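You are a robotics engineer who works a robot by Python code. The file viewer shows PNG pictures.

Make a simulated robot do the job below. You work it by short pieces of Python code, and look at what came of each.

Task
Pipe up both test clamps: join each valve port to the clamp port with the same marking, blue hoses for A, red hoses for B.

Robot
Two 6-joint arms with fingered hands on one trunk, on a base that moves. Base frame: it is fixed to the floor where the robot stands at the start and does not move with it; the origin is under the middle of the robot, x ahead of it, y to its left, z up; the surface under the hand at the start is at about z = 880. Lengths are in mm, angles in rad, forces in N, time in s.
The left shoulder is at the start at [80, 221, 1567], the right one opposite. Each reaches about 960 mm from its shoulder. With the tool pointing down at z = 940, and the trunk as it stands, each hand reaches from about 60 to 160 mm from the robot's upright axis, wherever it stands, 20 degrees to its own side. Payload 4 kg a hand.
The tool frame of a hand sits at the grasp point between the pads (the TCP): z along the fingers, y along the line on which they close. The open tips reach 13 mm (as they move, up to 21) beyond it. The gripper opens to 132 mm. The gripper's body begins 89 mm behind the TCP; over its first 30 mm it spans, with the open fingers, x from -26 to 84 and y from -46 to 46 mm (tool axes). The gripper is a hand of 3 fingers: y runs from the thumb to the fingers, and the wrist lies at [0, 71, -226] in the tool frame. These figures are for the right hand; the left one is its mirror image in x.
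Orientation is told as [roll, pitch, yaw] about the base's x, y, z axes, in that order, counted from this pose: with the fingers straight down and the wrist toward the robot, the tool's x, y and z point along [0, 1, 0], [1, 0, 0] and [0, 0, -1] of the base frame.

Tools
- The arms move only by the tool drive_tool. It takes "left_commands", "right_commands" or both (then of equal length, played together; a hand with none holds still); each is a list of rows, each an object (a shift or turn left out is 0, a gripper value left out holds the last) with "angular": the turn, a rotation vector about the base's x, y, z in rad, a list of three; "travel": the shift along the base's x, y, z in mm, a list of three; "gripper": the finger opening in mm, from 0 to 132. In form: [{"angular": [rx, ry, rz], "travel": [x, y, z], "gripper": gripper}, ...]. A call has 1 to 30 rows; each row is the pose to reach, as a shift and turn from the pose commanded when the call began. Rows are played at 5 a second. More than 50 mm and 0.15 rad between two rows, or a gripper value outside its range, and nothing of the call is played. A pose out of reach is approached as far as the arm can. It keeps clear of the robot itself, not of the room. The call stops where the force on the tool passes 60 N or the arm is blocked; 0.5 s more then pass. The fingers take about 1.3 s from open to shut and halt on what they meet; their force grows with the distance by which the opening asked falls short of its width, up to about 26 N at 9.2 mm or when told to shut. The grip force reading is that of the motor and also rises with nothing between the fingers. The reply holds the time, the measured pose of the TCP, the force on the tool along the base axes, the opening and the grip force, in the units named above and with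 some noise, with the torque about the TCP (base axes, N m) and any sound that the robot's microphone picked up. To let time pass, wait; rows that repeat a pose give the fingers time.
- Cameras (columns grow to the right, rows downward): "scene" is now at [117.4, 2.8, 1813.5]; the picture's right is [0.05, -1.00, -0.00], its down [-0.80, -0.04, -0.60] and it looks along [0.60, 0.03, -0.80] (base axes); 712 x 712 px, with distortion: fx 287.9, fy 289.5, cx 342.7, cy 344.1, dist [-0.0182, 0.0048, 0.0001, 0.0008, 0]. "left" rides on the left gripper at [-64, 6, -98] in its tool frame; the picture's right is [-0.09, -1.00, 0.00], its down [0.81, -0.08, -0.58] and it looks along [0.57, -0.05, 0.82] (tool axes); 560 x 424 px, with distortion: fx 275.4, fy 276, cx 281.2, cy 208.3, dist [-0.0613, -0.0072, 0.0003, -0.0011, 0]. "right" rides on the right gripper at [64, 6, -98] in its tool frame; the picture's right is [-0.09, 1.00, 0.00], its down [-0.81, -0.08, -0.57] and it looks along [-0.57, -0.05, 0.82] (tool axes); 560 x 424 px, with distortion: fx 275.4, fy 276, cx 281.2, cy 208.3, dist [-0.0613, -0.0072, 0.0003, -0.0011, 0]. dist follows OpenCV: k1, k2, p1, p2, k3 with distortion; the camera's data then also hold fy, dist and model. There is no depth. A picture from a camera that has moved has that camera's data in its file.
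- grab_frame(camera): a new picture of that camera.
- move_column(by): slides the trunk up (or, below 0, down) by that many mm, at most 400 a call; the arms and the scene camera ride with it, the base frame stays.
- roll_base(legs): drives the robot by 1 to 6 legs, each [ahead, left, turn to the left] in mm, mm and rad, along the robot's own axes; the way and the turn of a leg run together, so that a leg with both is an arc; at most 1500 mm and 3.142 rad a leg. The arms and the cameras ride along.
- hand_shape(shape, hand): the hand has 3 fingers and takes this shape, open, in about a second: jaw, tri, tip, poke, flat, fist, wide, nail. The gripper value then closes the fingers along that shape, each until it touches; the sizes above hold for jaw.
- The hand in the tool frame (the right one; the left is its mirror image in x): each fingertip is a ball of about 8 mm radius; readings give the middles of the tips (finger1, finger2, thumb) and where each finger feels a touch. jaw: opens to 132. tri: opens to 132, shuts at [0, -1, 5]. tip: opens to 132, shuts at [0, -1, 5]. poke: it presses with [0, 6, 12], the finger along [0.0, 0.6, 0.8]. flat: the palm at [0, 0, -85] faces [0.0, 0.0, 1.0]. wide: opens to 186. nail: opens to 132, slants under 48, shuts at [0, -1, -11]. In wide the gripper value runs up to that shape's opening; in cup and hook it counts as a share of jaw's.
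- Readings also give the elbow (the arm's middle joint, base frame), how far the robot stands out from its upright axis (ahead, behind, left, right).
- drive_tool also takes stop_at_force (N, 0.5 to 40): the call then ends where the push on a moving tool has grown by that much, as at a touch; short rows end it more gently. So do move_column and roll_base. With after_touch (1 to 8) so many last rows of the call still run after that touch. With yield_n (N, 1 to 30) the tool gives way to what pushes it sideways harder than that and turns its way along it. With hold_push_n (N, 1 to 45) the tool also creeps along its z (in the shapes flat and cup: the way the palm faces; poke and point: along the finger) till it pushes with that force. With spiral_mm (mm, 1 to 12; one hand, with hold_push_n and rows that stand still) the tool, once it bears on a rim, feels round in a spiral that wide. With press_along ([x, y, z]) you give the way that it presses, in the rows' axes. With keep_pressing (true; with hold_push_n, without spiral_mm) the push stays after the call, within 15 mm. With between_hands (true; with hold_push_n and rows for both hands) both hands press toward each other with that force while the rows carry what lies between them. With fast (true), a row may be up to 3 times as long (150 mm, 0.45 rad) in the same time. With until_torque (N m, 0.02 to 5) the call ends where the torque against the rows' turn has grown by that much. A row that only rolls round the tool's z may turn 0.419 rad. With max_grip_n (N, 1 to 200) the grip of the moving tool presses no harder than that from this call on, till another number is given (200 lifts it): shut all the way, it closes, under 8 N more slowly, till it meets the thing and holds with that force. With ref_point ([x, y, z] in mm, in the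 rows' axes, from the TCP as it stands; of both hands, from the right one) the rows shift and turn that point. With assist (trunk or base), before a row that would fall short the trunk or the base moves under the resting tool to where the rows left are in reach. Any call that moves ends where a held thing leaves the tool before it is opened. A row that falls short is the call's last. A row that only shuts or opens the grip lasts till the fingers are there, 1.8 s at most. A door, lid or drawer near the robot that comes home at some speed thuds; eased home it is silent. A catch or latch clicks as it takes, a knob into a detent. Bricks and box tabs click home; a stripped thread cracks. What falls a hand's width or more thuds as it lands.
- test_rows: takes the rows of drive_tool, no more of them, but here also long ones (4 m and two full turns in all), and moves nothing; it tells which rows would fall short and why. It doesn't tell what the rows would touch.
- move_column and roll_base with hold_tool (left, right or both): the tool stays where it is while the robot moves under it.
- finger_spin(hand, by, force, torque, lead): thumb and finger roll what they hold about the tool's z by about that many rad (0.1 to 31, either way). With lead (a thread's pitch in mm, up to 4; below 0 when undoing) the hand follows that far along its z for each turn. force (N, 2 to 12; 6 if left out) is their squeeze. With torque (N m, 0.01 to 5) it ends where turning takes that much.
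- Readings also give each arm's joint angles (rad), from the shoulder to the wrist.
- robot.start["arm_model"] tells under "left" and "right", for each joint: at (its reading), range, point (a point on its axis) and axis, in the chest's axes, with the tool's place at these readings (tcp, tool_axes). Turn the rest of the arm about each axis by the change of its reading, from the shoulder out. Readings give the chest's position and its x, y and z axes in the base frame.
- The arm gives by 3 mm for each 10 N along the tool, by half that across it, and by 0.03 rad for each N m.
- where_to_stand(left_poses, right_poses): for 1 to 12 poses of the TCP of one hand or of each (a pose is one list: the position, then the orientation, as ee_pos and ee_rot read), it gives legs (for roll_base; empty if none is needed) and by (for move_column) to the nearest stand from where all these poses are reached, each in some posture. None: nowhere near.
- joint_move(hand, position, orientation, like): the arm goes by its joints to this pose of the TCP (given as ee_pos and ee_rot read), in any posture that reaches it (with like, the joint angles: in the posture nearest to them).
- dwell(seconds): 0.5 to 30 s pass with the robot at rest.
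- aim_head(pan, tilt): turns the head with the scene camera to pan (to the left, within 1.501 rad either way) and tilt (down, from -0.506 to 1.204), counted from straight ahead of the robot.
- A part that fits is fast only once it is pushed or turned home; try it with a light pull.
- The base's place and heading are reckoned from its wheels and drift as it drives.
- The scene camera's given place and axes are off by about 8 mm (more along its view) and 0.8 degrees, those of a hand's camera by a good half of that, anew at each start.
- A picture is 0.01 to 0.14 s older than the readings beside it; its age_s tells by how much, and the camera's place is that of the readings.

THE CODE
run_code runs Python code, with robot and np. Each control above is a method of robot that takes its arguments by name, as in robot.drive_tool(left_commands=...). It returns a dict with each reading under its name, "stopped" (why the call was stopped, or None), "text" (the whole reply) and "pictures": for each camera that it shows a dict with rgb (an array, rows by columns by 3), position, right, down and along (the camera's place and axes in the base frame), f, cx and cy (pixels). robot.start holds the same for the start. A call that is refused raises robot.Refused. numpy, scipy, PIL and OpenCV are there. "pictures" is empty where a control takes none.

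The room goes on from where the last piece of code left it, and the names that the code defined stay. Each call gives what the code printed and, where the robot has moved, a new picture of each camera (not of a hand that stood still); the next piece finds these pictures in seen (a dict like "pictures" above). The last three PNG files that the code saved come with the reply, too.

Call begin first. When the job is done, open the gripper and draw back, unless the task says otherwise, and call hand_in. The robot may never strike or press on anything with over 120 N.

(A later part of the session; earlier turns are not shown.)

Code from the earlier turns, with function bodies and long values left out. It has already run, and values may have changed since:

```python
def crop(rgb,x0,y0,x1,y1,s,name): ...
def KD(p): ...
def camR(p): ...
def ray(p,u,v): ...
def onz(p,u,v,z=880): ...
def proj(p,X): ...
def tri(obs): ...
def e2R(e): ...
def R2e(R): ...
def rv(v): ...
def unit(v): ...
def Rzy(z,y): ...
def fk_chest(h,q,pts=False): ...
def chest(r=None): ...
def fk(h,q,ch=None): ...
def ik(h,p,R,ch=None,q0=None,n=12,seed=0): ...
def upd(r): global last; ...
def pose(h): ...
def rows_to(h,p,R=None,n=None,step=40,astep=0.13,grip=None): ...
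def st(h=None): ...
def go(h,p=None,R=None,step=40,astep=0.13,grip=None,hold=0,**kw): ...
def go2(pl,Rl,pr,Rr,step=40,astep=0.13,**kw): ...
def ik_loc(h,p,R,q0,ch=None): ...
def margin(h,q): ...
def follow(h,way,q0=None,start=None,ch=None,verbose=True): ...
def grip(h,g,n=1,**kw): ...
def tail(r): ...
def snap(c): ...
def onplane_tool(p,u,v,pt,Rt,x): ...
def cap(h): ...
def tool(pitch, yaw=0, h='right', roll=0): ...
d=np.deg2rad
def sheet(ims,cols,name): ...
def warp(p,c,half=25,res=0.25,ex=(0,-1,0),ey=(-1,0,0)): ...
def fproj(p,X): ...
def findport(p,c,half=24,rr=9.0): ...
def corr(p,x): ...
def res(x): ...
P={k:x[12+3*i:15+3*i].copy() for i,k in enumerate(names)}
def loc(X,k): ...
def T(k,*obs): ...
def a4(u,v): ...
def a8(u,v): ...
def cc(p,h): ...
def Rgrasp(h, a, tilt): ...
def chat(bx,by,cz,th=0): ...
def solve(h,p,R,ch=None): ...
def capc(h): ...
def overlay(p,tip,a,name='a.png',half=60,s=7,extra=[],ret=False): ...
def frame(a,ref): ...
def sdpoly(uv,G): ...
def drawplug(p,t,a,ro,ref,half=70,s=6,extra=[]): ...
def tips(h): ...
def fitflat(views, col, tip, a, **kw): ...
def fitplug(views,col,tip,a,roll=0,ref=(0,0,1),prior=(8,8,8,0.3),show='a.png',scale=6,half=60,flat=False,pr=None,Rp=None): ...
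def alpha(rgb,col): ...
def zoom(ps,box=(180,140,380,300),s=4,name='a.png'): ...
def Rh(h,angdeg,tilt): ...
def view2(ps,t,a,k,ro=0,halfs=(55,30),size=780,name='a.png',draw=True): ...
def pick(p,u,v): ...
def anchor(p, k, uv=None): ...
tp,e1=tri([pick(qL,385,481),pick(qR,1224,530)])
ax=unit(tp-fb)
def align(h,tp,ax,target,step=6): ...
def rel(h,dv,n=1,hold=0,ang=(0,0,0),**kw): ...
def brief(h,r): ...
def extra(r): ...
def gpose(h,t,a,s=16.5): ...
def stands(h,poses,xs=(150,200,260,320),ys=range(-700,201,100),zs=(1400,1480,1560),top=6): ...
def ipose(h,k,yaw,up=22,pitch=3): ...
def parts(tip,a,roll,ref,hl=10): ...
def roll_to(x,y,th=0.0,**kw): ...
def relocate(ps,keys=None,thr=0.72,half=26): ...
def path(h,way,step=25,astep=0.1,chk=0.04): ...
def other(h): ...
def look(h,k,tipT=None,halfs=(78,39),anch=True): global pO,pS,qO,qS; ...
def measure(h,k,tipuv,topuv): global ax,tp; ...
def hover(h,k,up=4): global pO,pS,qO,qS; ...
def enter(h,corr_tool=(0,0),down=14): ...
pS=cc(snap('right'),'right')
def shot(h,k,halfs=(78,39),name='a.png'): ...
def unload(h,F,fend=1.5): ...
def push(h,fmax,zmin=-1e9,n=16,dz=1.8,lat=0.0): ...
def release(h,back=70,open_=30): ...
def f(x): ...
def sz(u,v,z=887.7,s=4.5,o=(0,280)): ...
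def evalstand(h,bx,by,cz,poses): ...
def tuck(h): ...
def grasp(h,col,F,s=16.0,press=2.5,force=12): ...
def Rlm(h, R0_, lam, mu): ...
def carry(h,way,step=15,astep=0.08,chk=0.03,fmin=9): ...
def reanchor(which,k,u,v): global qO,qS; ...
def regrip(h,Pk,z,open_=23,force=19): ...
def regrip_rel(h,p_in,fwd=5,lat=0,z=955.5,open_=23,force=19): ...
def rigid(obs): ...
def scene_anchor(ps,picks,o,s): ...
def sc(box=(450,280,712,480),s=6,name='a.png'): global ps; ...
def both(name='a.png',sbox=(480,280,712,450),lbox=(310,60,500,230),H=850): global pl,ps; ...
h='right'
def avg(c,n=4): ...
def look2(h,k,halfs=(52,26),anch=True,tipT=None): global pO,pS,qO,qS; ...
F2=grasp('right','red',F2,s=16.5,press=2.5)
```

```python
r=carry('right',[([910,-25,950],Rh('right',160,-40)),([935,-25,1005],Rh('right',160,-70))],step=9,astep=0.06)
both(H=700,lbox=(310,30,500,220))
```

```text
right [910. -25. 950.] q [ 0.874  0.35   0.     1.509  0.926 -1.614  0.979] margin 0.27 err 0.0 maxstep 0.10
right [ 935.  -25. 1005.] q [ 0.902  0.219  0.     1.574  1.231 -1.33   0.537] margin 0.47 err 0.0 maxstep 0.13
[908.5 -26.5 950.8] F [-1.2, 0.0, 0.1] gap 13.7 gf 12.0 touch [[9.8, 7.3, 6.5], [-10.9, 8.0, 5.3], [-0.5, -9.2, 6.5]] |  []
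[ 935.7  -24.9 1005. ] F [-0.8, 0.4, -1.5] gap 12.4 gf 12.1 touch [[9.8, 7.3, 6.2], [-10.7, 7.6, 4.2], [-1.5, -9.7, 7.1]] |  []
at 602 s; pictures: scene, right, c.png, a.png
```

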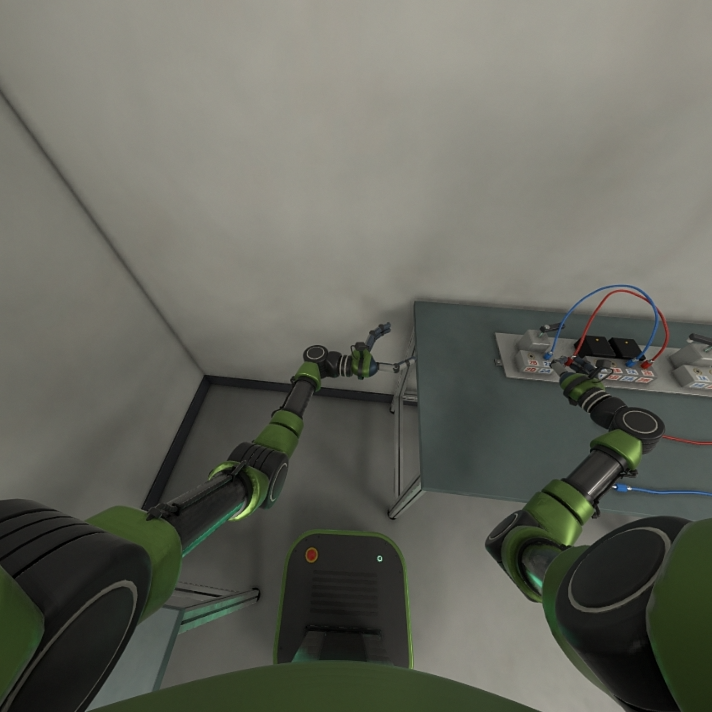

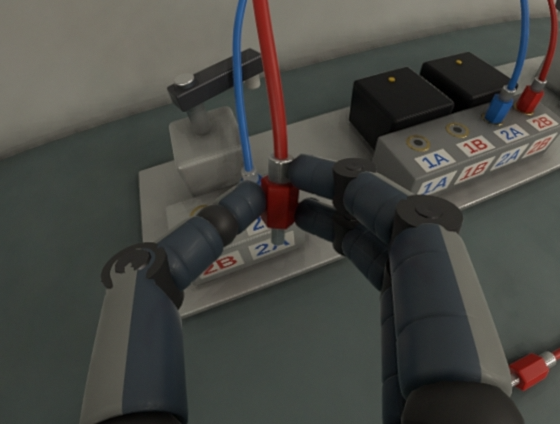

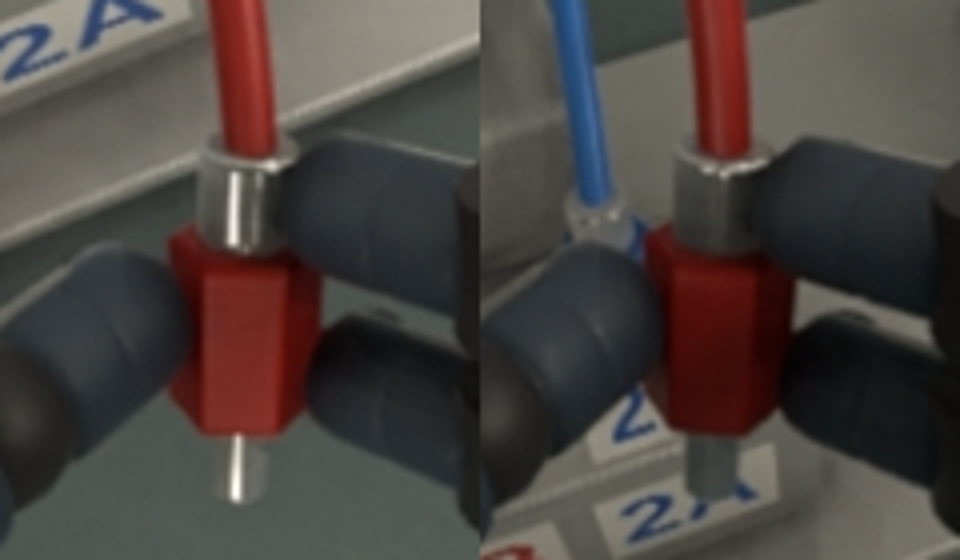

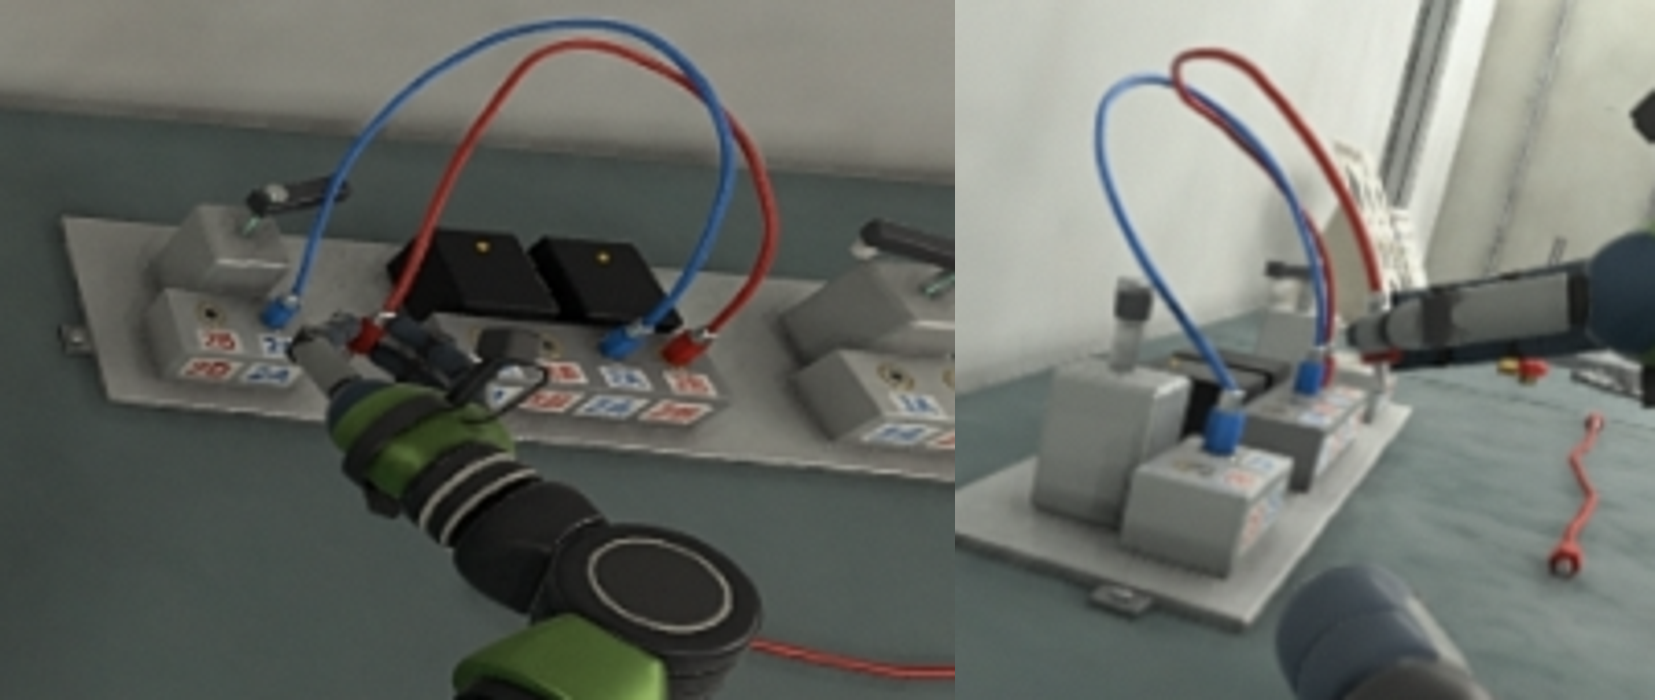

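```python
g,Rg=ipose('right','c2B',-18,up=16,pitch=4); print(g)
r=carry('right',[([960,12,1000],Rh('right',162,-80)),(g,Rg)],step=7,astep=0.05)
r=path('left',[([950,330,990],tool(d(-5),d(-52),'left'))],step=30)
look2('right','c2B',halfs=(78,30))
```

```text
[997.035  22.949 977.173]
right [ 960.   12. 1000.] q [ 0.83   0.177  0.     1.504  1.384 -1.211  0.283] margin 0.74 err 0.0 maxstep 0.14
right [997.035  22.949 977.173] q [ 0.759  0.234  0.     1.292  1.531 -1.111  0.022] margin 0.90 err 0.0 maxstep 0.26
[ 959.4   13.  1000.1] F [-0.1, -0.8, -0.1] gap 13.1 gf 11.6 touch [[10.0, 6.7, 6.9], [-10.5, 6.8, 5.1], [-0.6, -9.4, 7.2]] |  []
[997.5  23.2 975.4] F [0.0, 0.1, -1.6] gap 13.1 gf 12.4 touch [[9.9, 6.7, 6.2], [-10.6, 7.2, 4.3], [-1.4, -9.3, 5.4]] |  []
left [950. 330. 990.] q [-0.48   0.429  0.     0.937  1.73  -1.184 -0.305] margin 0.60 err 0.0 maxstep 0.11
[951.4 328.6 991.7] F [0.3, -0.3, 0.0] gap 110.6 gf 0.0 touch None |  []
port 0.93 [-1.5   0.25  0.  ]
port 0.45 [ 3.5  -4.25  0.  ]
at 608 s; pictures: scene, right, left, c.png, b.png, a.png
```

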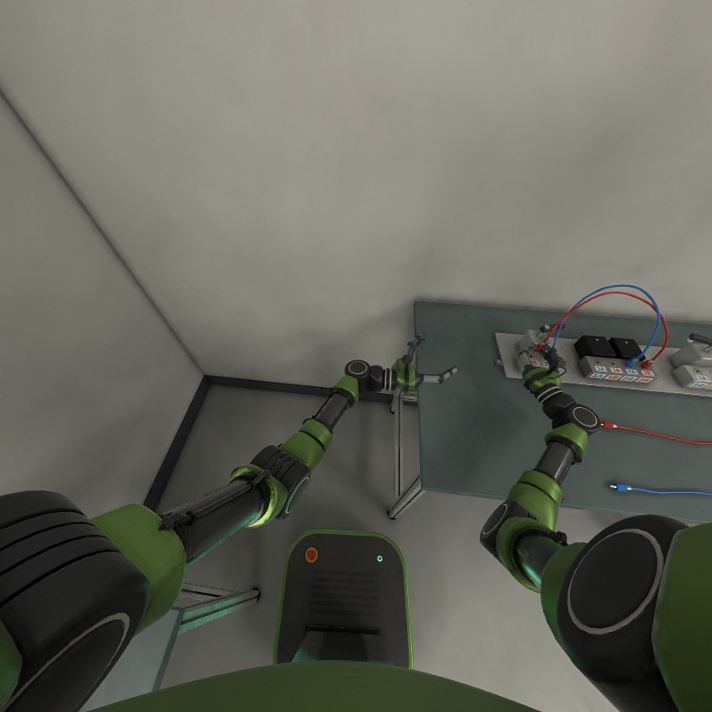

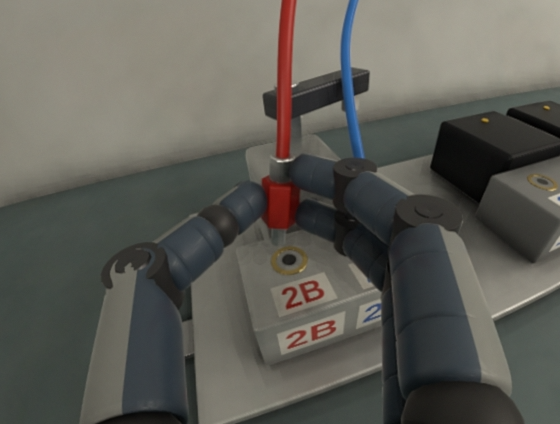

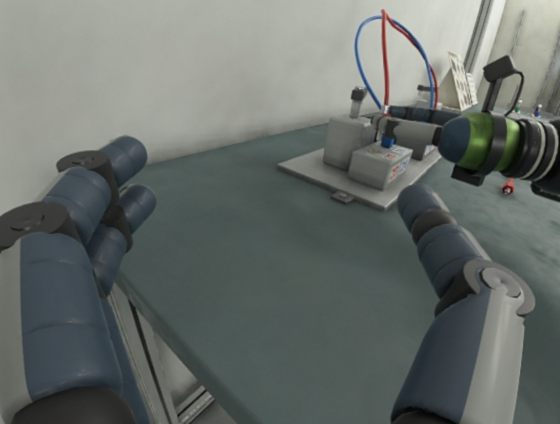

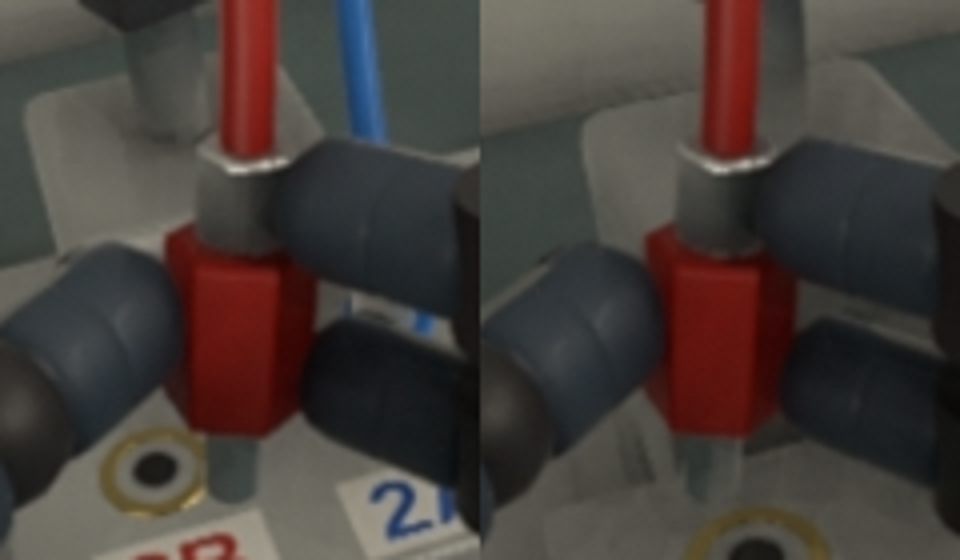

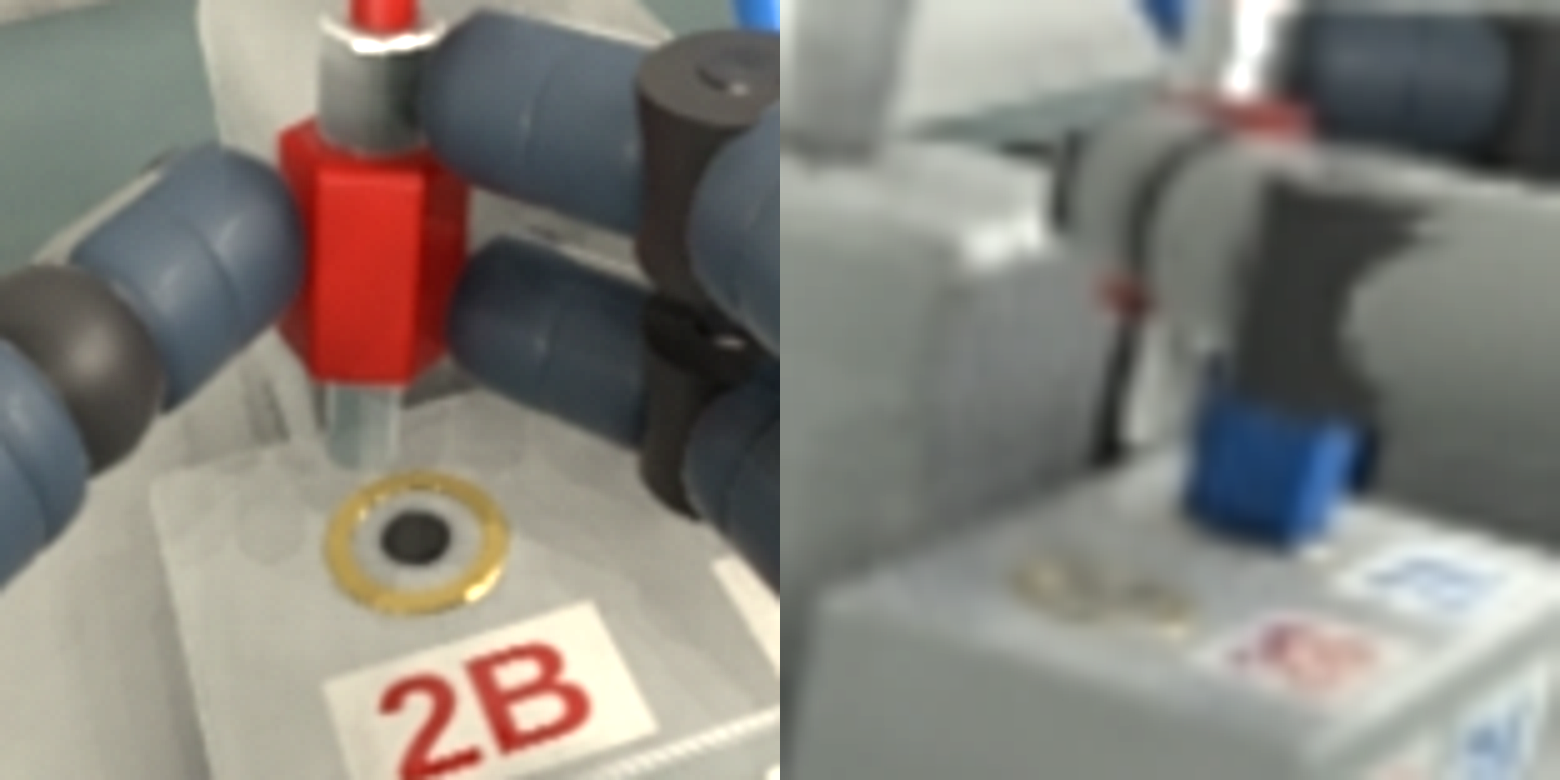

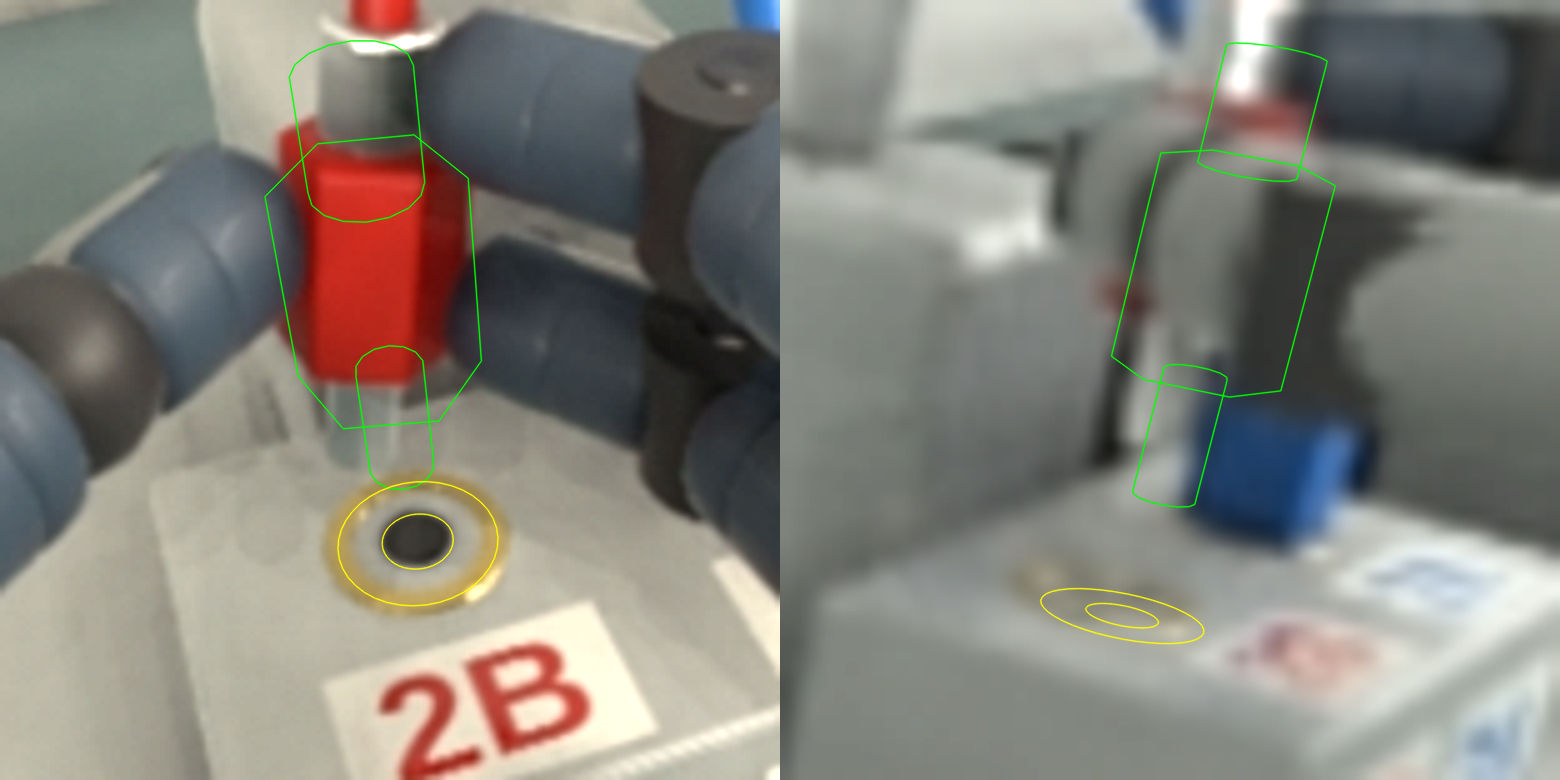

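```python
reanchor('S','c2B',1100,594)
pt,Rt=pose(h)
view2([qO,qS],pt+Rt@[-24,0,8.],np.array([0,0,-1.]),'c2B',halfs=(78,32),draw=False)
```

```text
at 608 s; pictures: a.png
```

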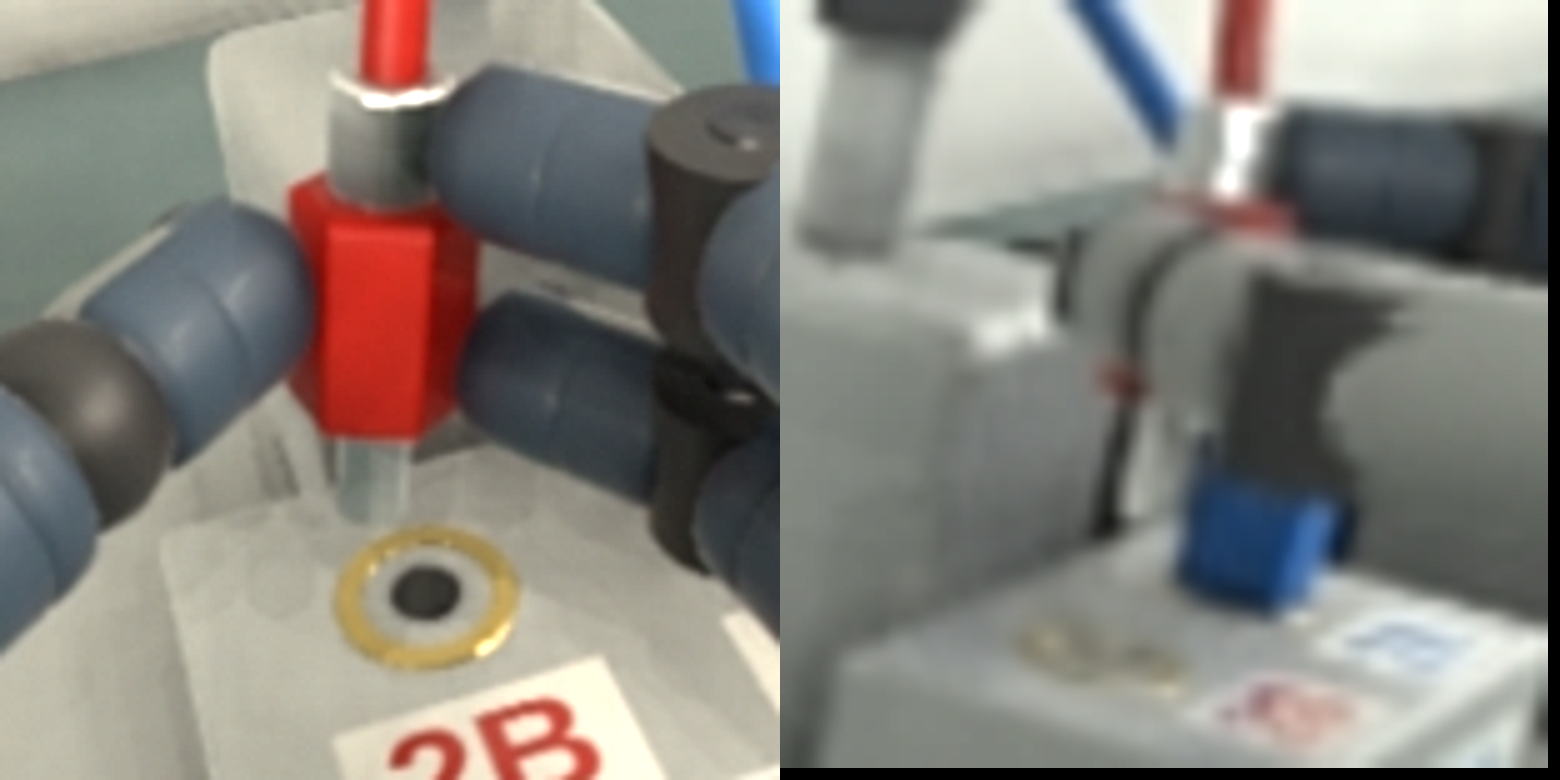

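```python
measure('right','c2B',[(372,503),(1153,518)],[(393,78),(1238,102)])
view2([qO,qS],tp,ax,'c2B',halfs=(78,32))
```

```text
tip-port [-3.288  5.227 19.304] [0.6, 0.6] len 45.7 [0.3, 0.3] axis [-0.085  0.174 -0.981] tool [-27.088  -3.423   5.694] [-0.989 -0.136 -0.065]
at 608 s; pictures: a.png
```

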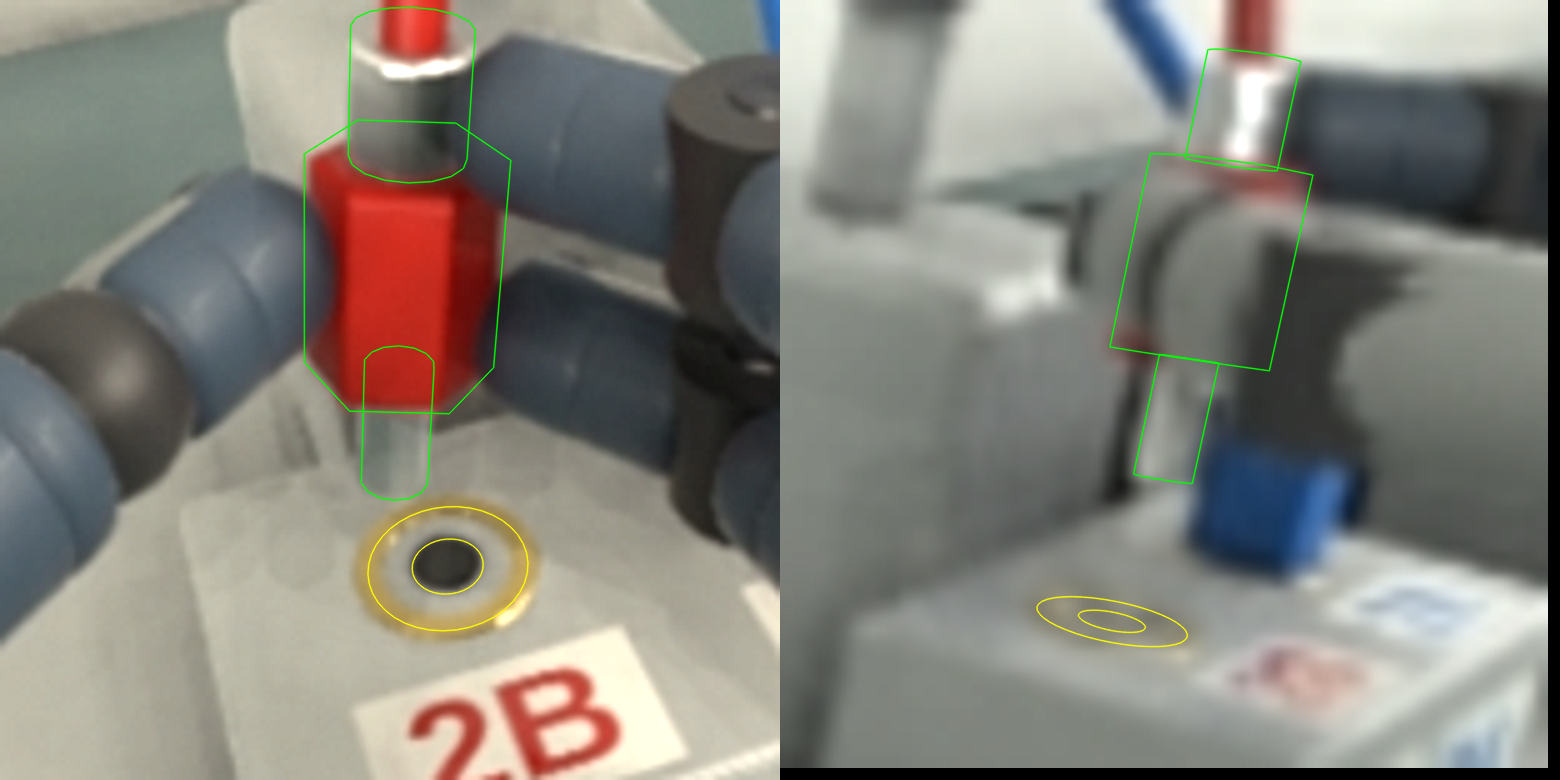

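```python
crop(pS['rgb'],400,40,560,220,6,'a.png')
pt,Rt=pose(h)
for uv in [(450,178),(477,186),(540,186),(558,200)]:
    o,dd=ray(qS,*uv); oT=Rt.T@(o-pt); dT=Rt.T@dd
    print(uv,[ (oT+dT*(y-oT[1])/dT[1]).round(0) for y in (-20,0,30,70)])
```

```text
(450, 178) [array([ -43.,  -20., -109.]), array([ -49.,    0., -101.]), array([-58.,  30., -90.]), array([-70.,  70., -74.])]
(477, 186) [array([ -42.,  -20., -137.]), array([ -48.,    0., -131.]), array([ -57.,   30., -123.]), array([ -68.,   70., -111.])]
(540, 186) [array([ -23.,  -20., -188.]), array([ -28.,    0., -186.]), array([ -34.,   30., -182.]), array([ -44.,   70., -177.])]
(558, 200) [array([ -30.,  -20., -205.]), array([ -35.,    0., -204.]), array([ -42.,   30., -202.]), array([ -52.,   70., -199.])]
at 608 s; pictures: a.png
```

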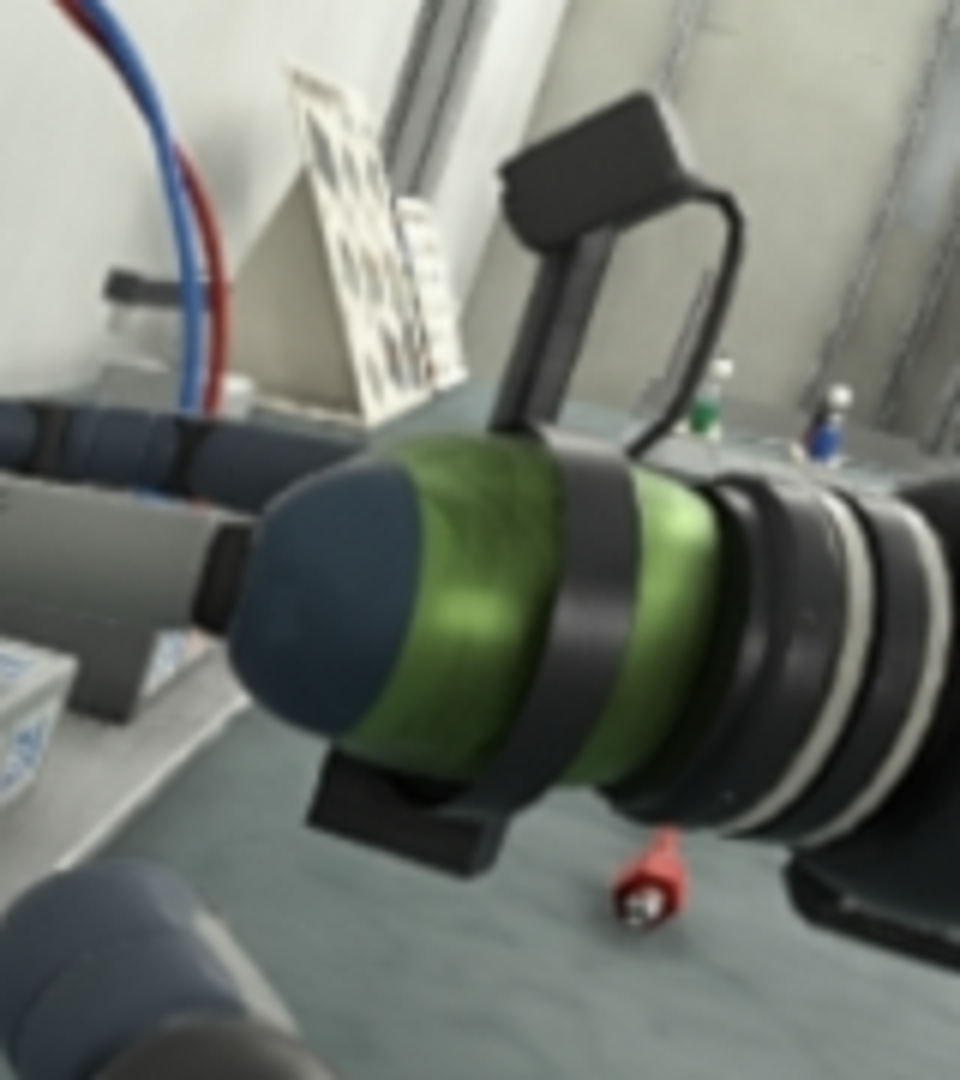

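```python
pt,Rt=pose(h); tT=Rt.T@(tp-pt); zh=unit(Rt[:,2]*[1,1,0])
ax2=unit(ax-zh*(ax@zh)*0.2)
r=align(h,tp,ax2,P['c2B']+[0,0,4]); brief(h,r); print(pose(h)[1])
look2('right','c2B',halfs=(78,32),tipT=tT+[3,0,0])
```

```text
>> None | right_touch: [[10.5, 8.8, 5.7], [-10.7, 6.3, 5.1], [-0.3, -8.4, 6.4]]
[1000.5   22.4  961.2] F [-0.7, -0.3, -0.6] gap 13.0 gf 12.0 touch [[10.5, 8.8, 5.7], [-10.7, 6.3, 5.1], [-0.3, -8.4, 6.4]] |  []
[[ 0.005 -0.312  0.95 ]
 [ 0.139 -0.941 -0.31 ]
 [ 0.99   0.134  0.039]]
port 0.85 [-0.5  -1.25  0.  ]
port 0.18 [ 4.5 -5.5  0. ]
at 610 s; pictures: scene, right, b.png, a.png
```

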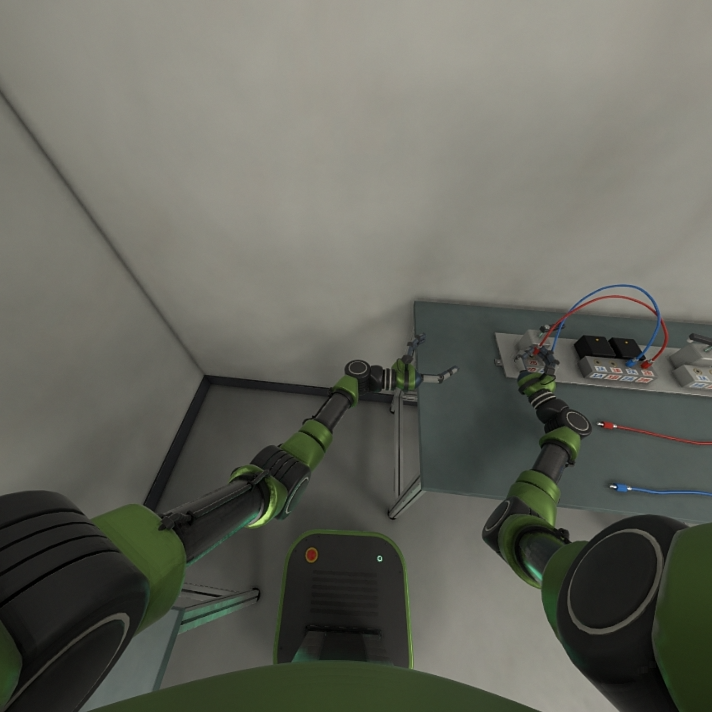

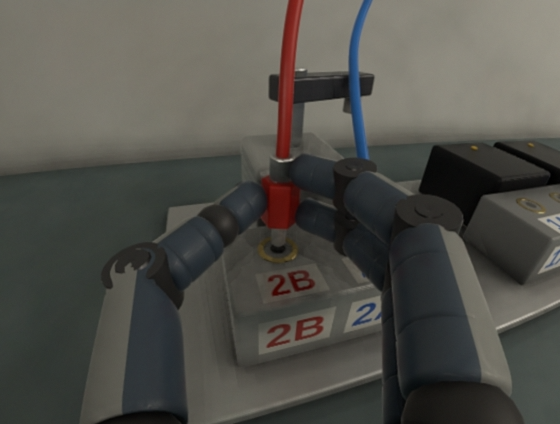

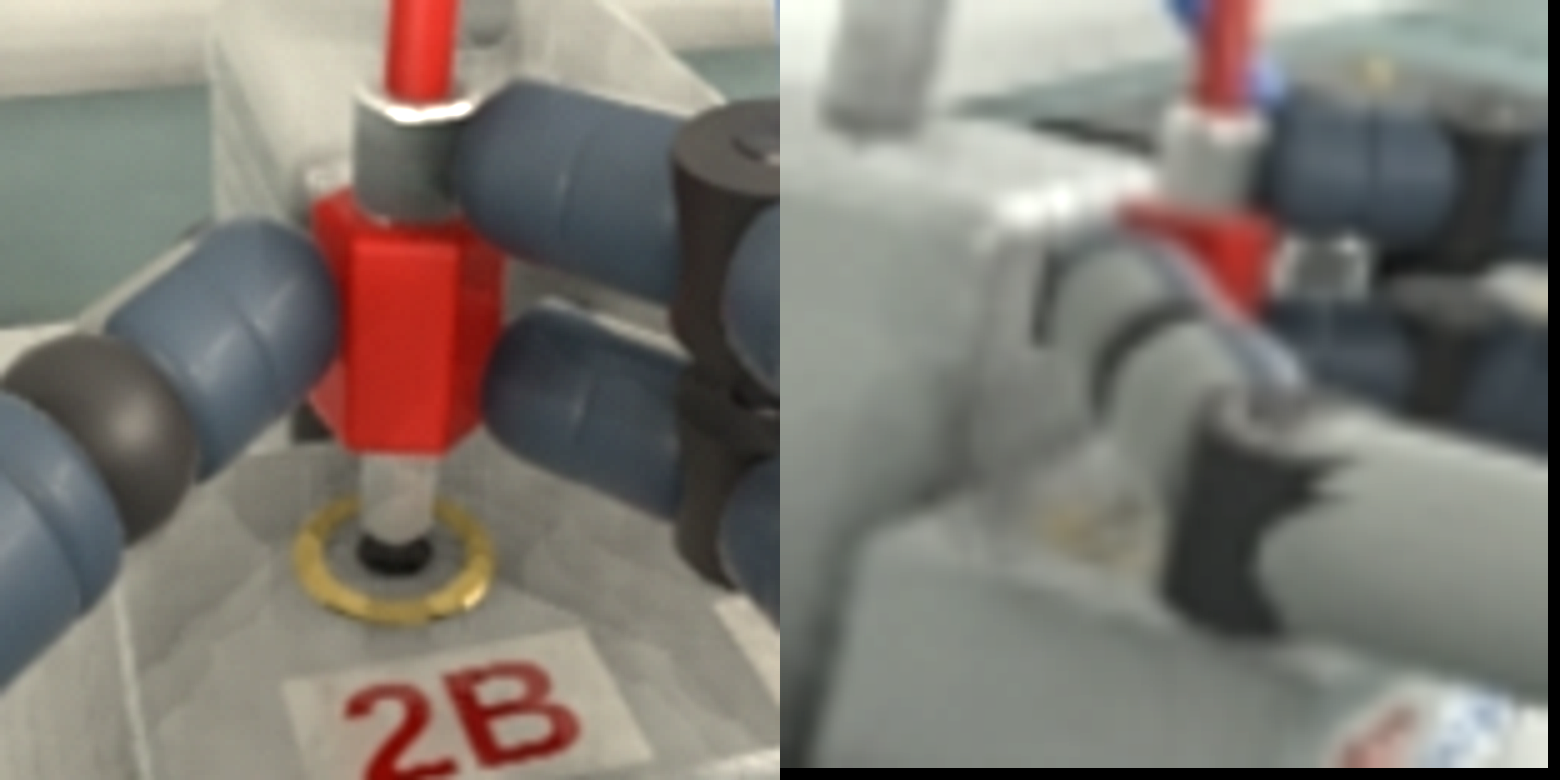

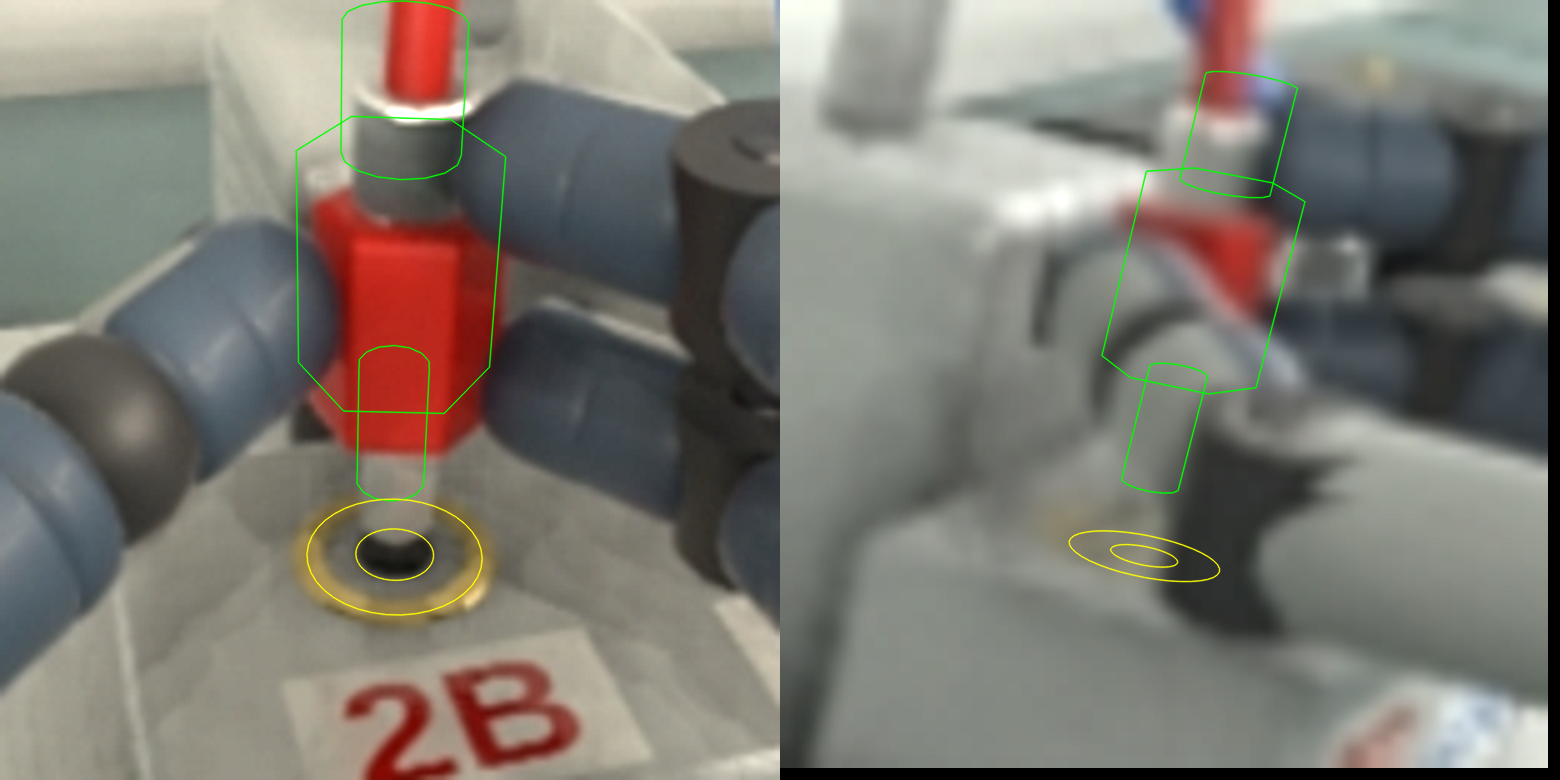

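```python
r=enter(h,(0,0),down=14)
shot(h,'c2B',halfs=(78,32))
```

```text
[998.6  23.3 954.6] F [-0.2, -0.8, 1.8] gap 12.8 gf 12.2 touch [[10.3, 8.4, 8.3], [-11.0, 8.2, 4.9], [-0.5, -8.0, 5.7]] | stopped in row 11 (right hand): the force on the tool changed by as mu []
went down 6.600000000000023
at 612 s; pictures: scene, right, a.png
```

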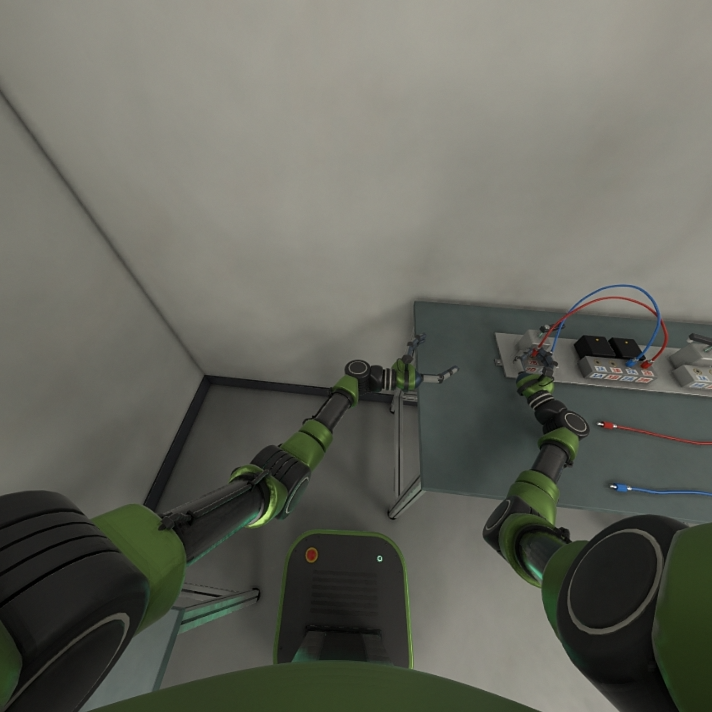

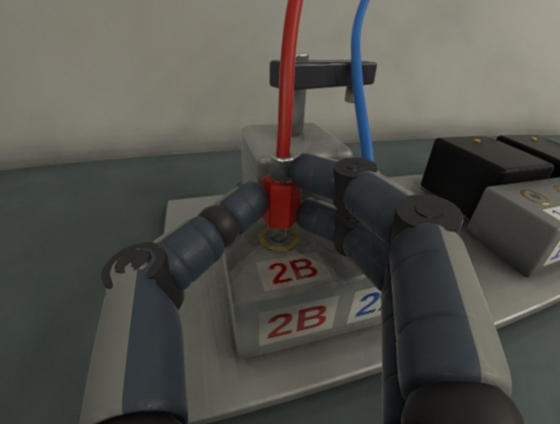

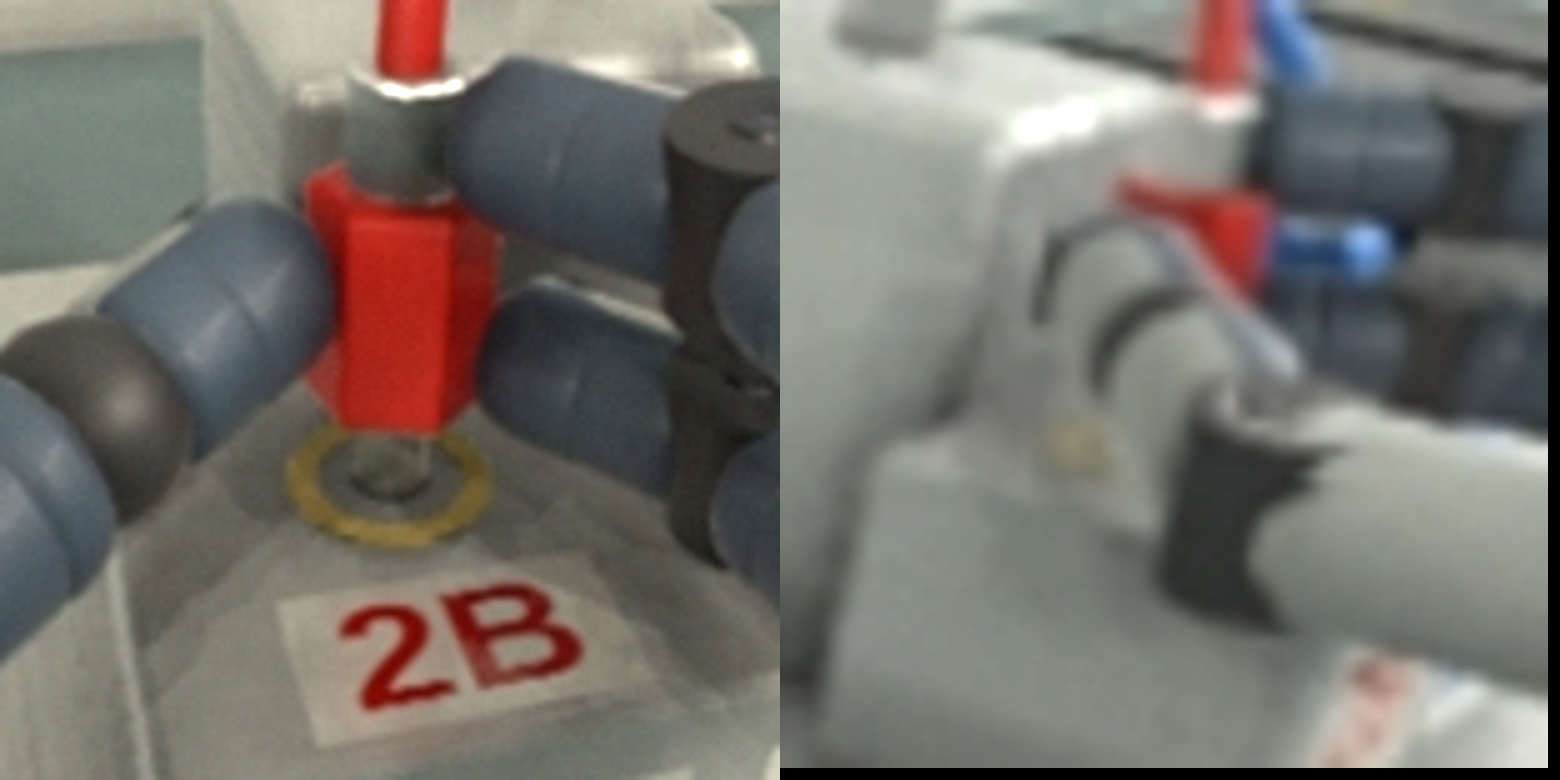

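```python
p_in=pose(h)[0].copy()
heard,F=push(h,12,zmin=947.5,n=10,dz=1.8)
shot(h,'c2B',halfs=(78,32))
```

```text
[998.5  23.3 954.4] F [0.14, 0.39, 3.13] gap 12.9 gf 12.3 touch [[9.8, 8.4, 6.9], [-11.1, 8.5, 4.7], [-0.4, -8.0, 6.2]] |  []
[999.4  21.7 951.4] F [0.03, 0.03, 4.49] gap 12.8 gf 12.4 touch [[10.2, 7.5, 6.8], [-10.4, 7.9, 4.6], [-1.1, -8.1, 6.0]] |  []
[999.4  22.6 949.4] F [-0.06, 0.69, 4.51] gap 12.8 gf 12.2 touch [[9.9, 7.7, 6.5], [-11.1, 8.2, 4.4], [-1.2, -7.6, 6.1]] |  []
[999.4  22.7 948.9] F [-0.33, 0.19, 6.21] gap 12.8 gf 11.8 touch [[9.2, 7.9, 6.7], [-11.5, 7.8, 5.5], [-0.8, -7.2, 5.7]] |  []
[999.3  22.8 949. ] F [-1.23, 0.42, 8.64] gap 12.9 gf 11.9 touch [[8.8, 8.9, 7.0], [-10.5, 7.7, 5.8], [-1.0, -7.9, 5.6]] |  []
[999.6  22.9 948.6] F [-2.24, 0.76, 11.29] gap 12.9 gf 12.2 touch [[9.3, 9.7, 7.1], [-10.9, 8.3, 4.4], [-1.2, -8.2, 6.3]] |  []
[998.7  22.4 947.3] F [-2.3, 1.15, 12.74] gap 13.0 gf 12.1 touch [[9.2, 9.0, 6.6], [-11.4, 8.1, 5.5], [-0.7, -7.9, 5.5]] |  []
at 617 s; pictures: scene, right, a.png
```

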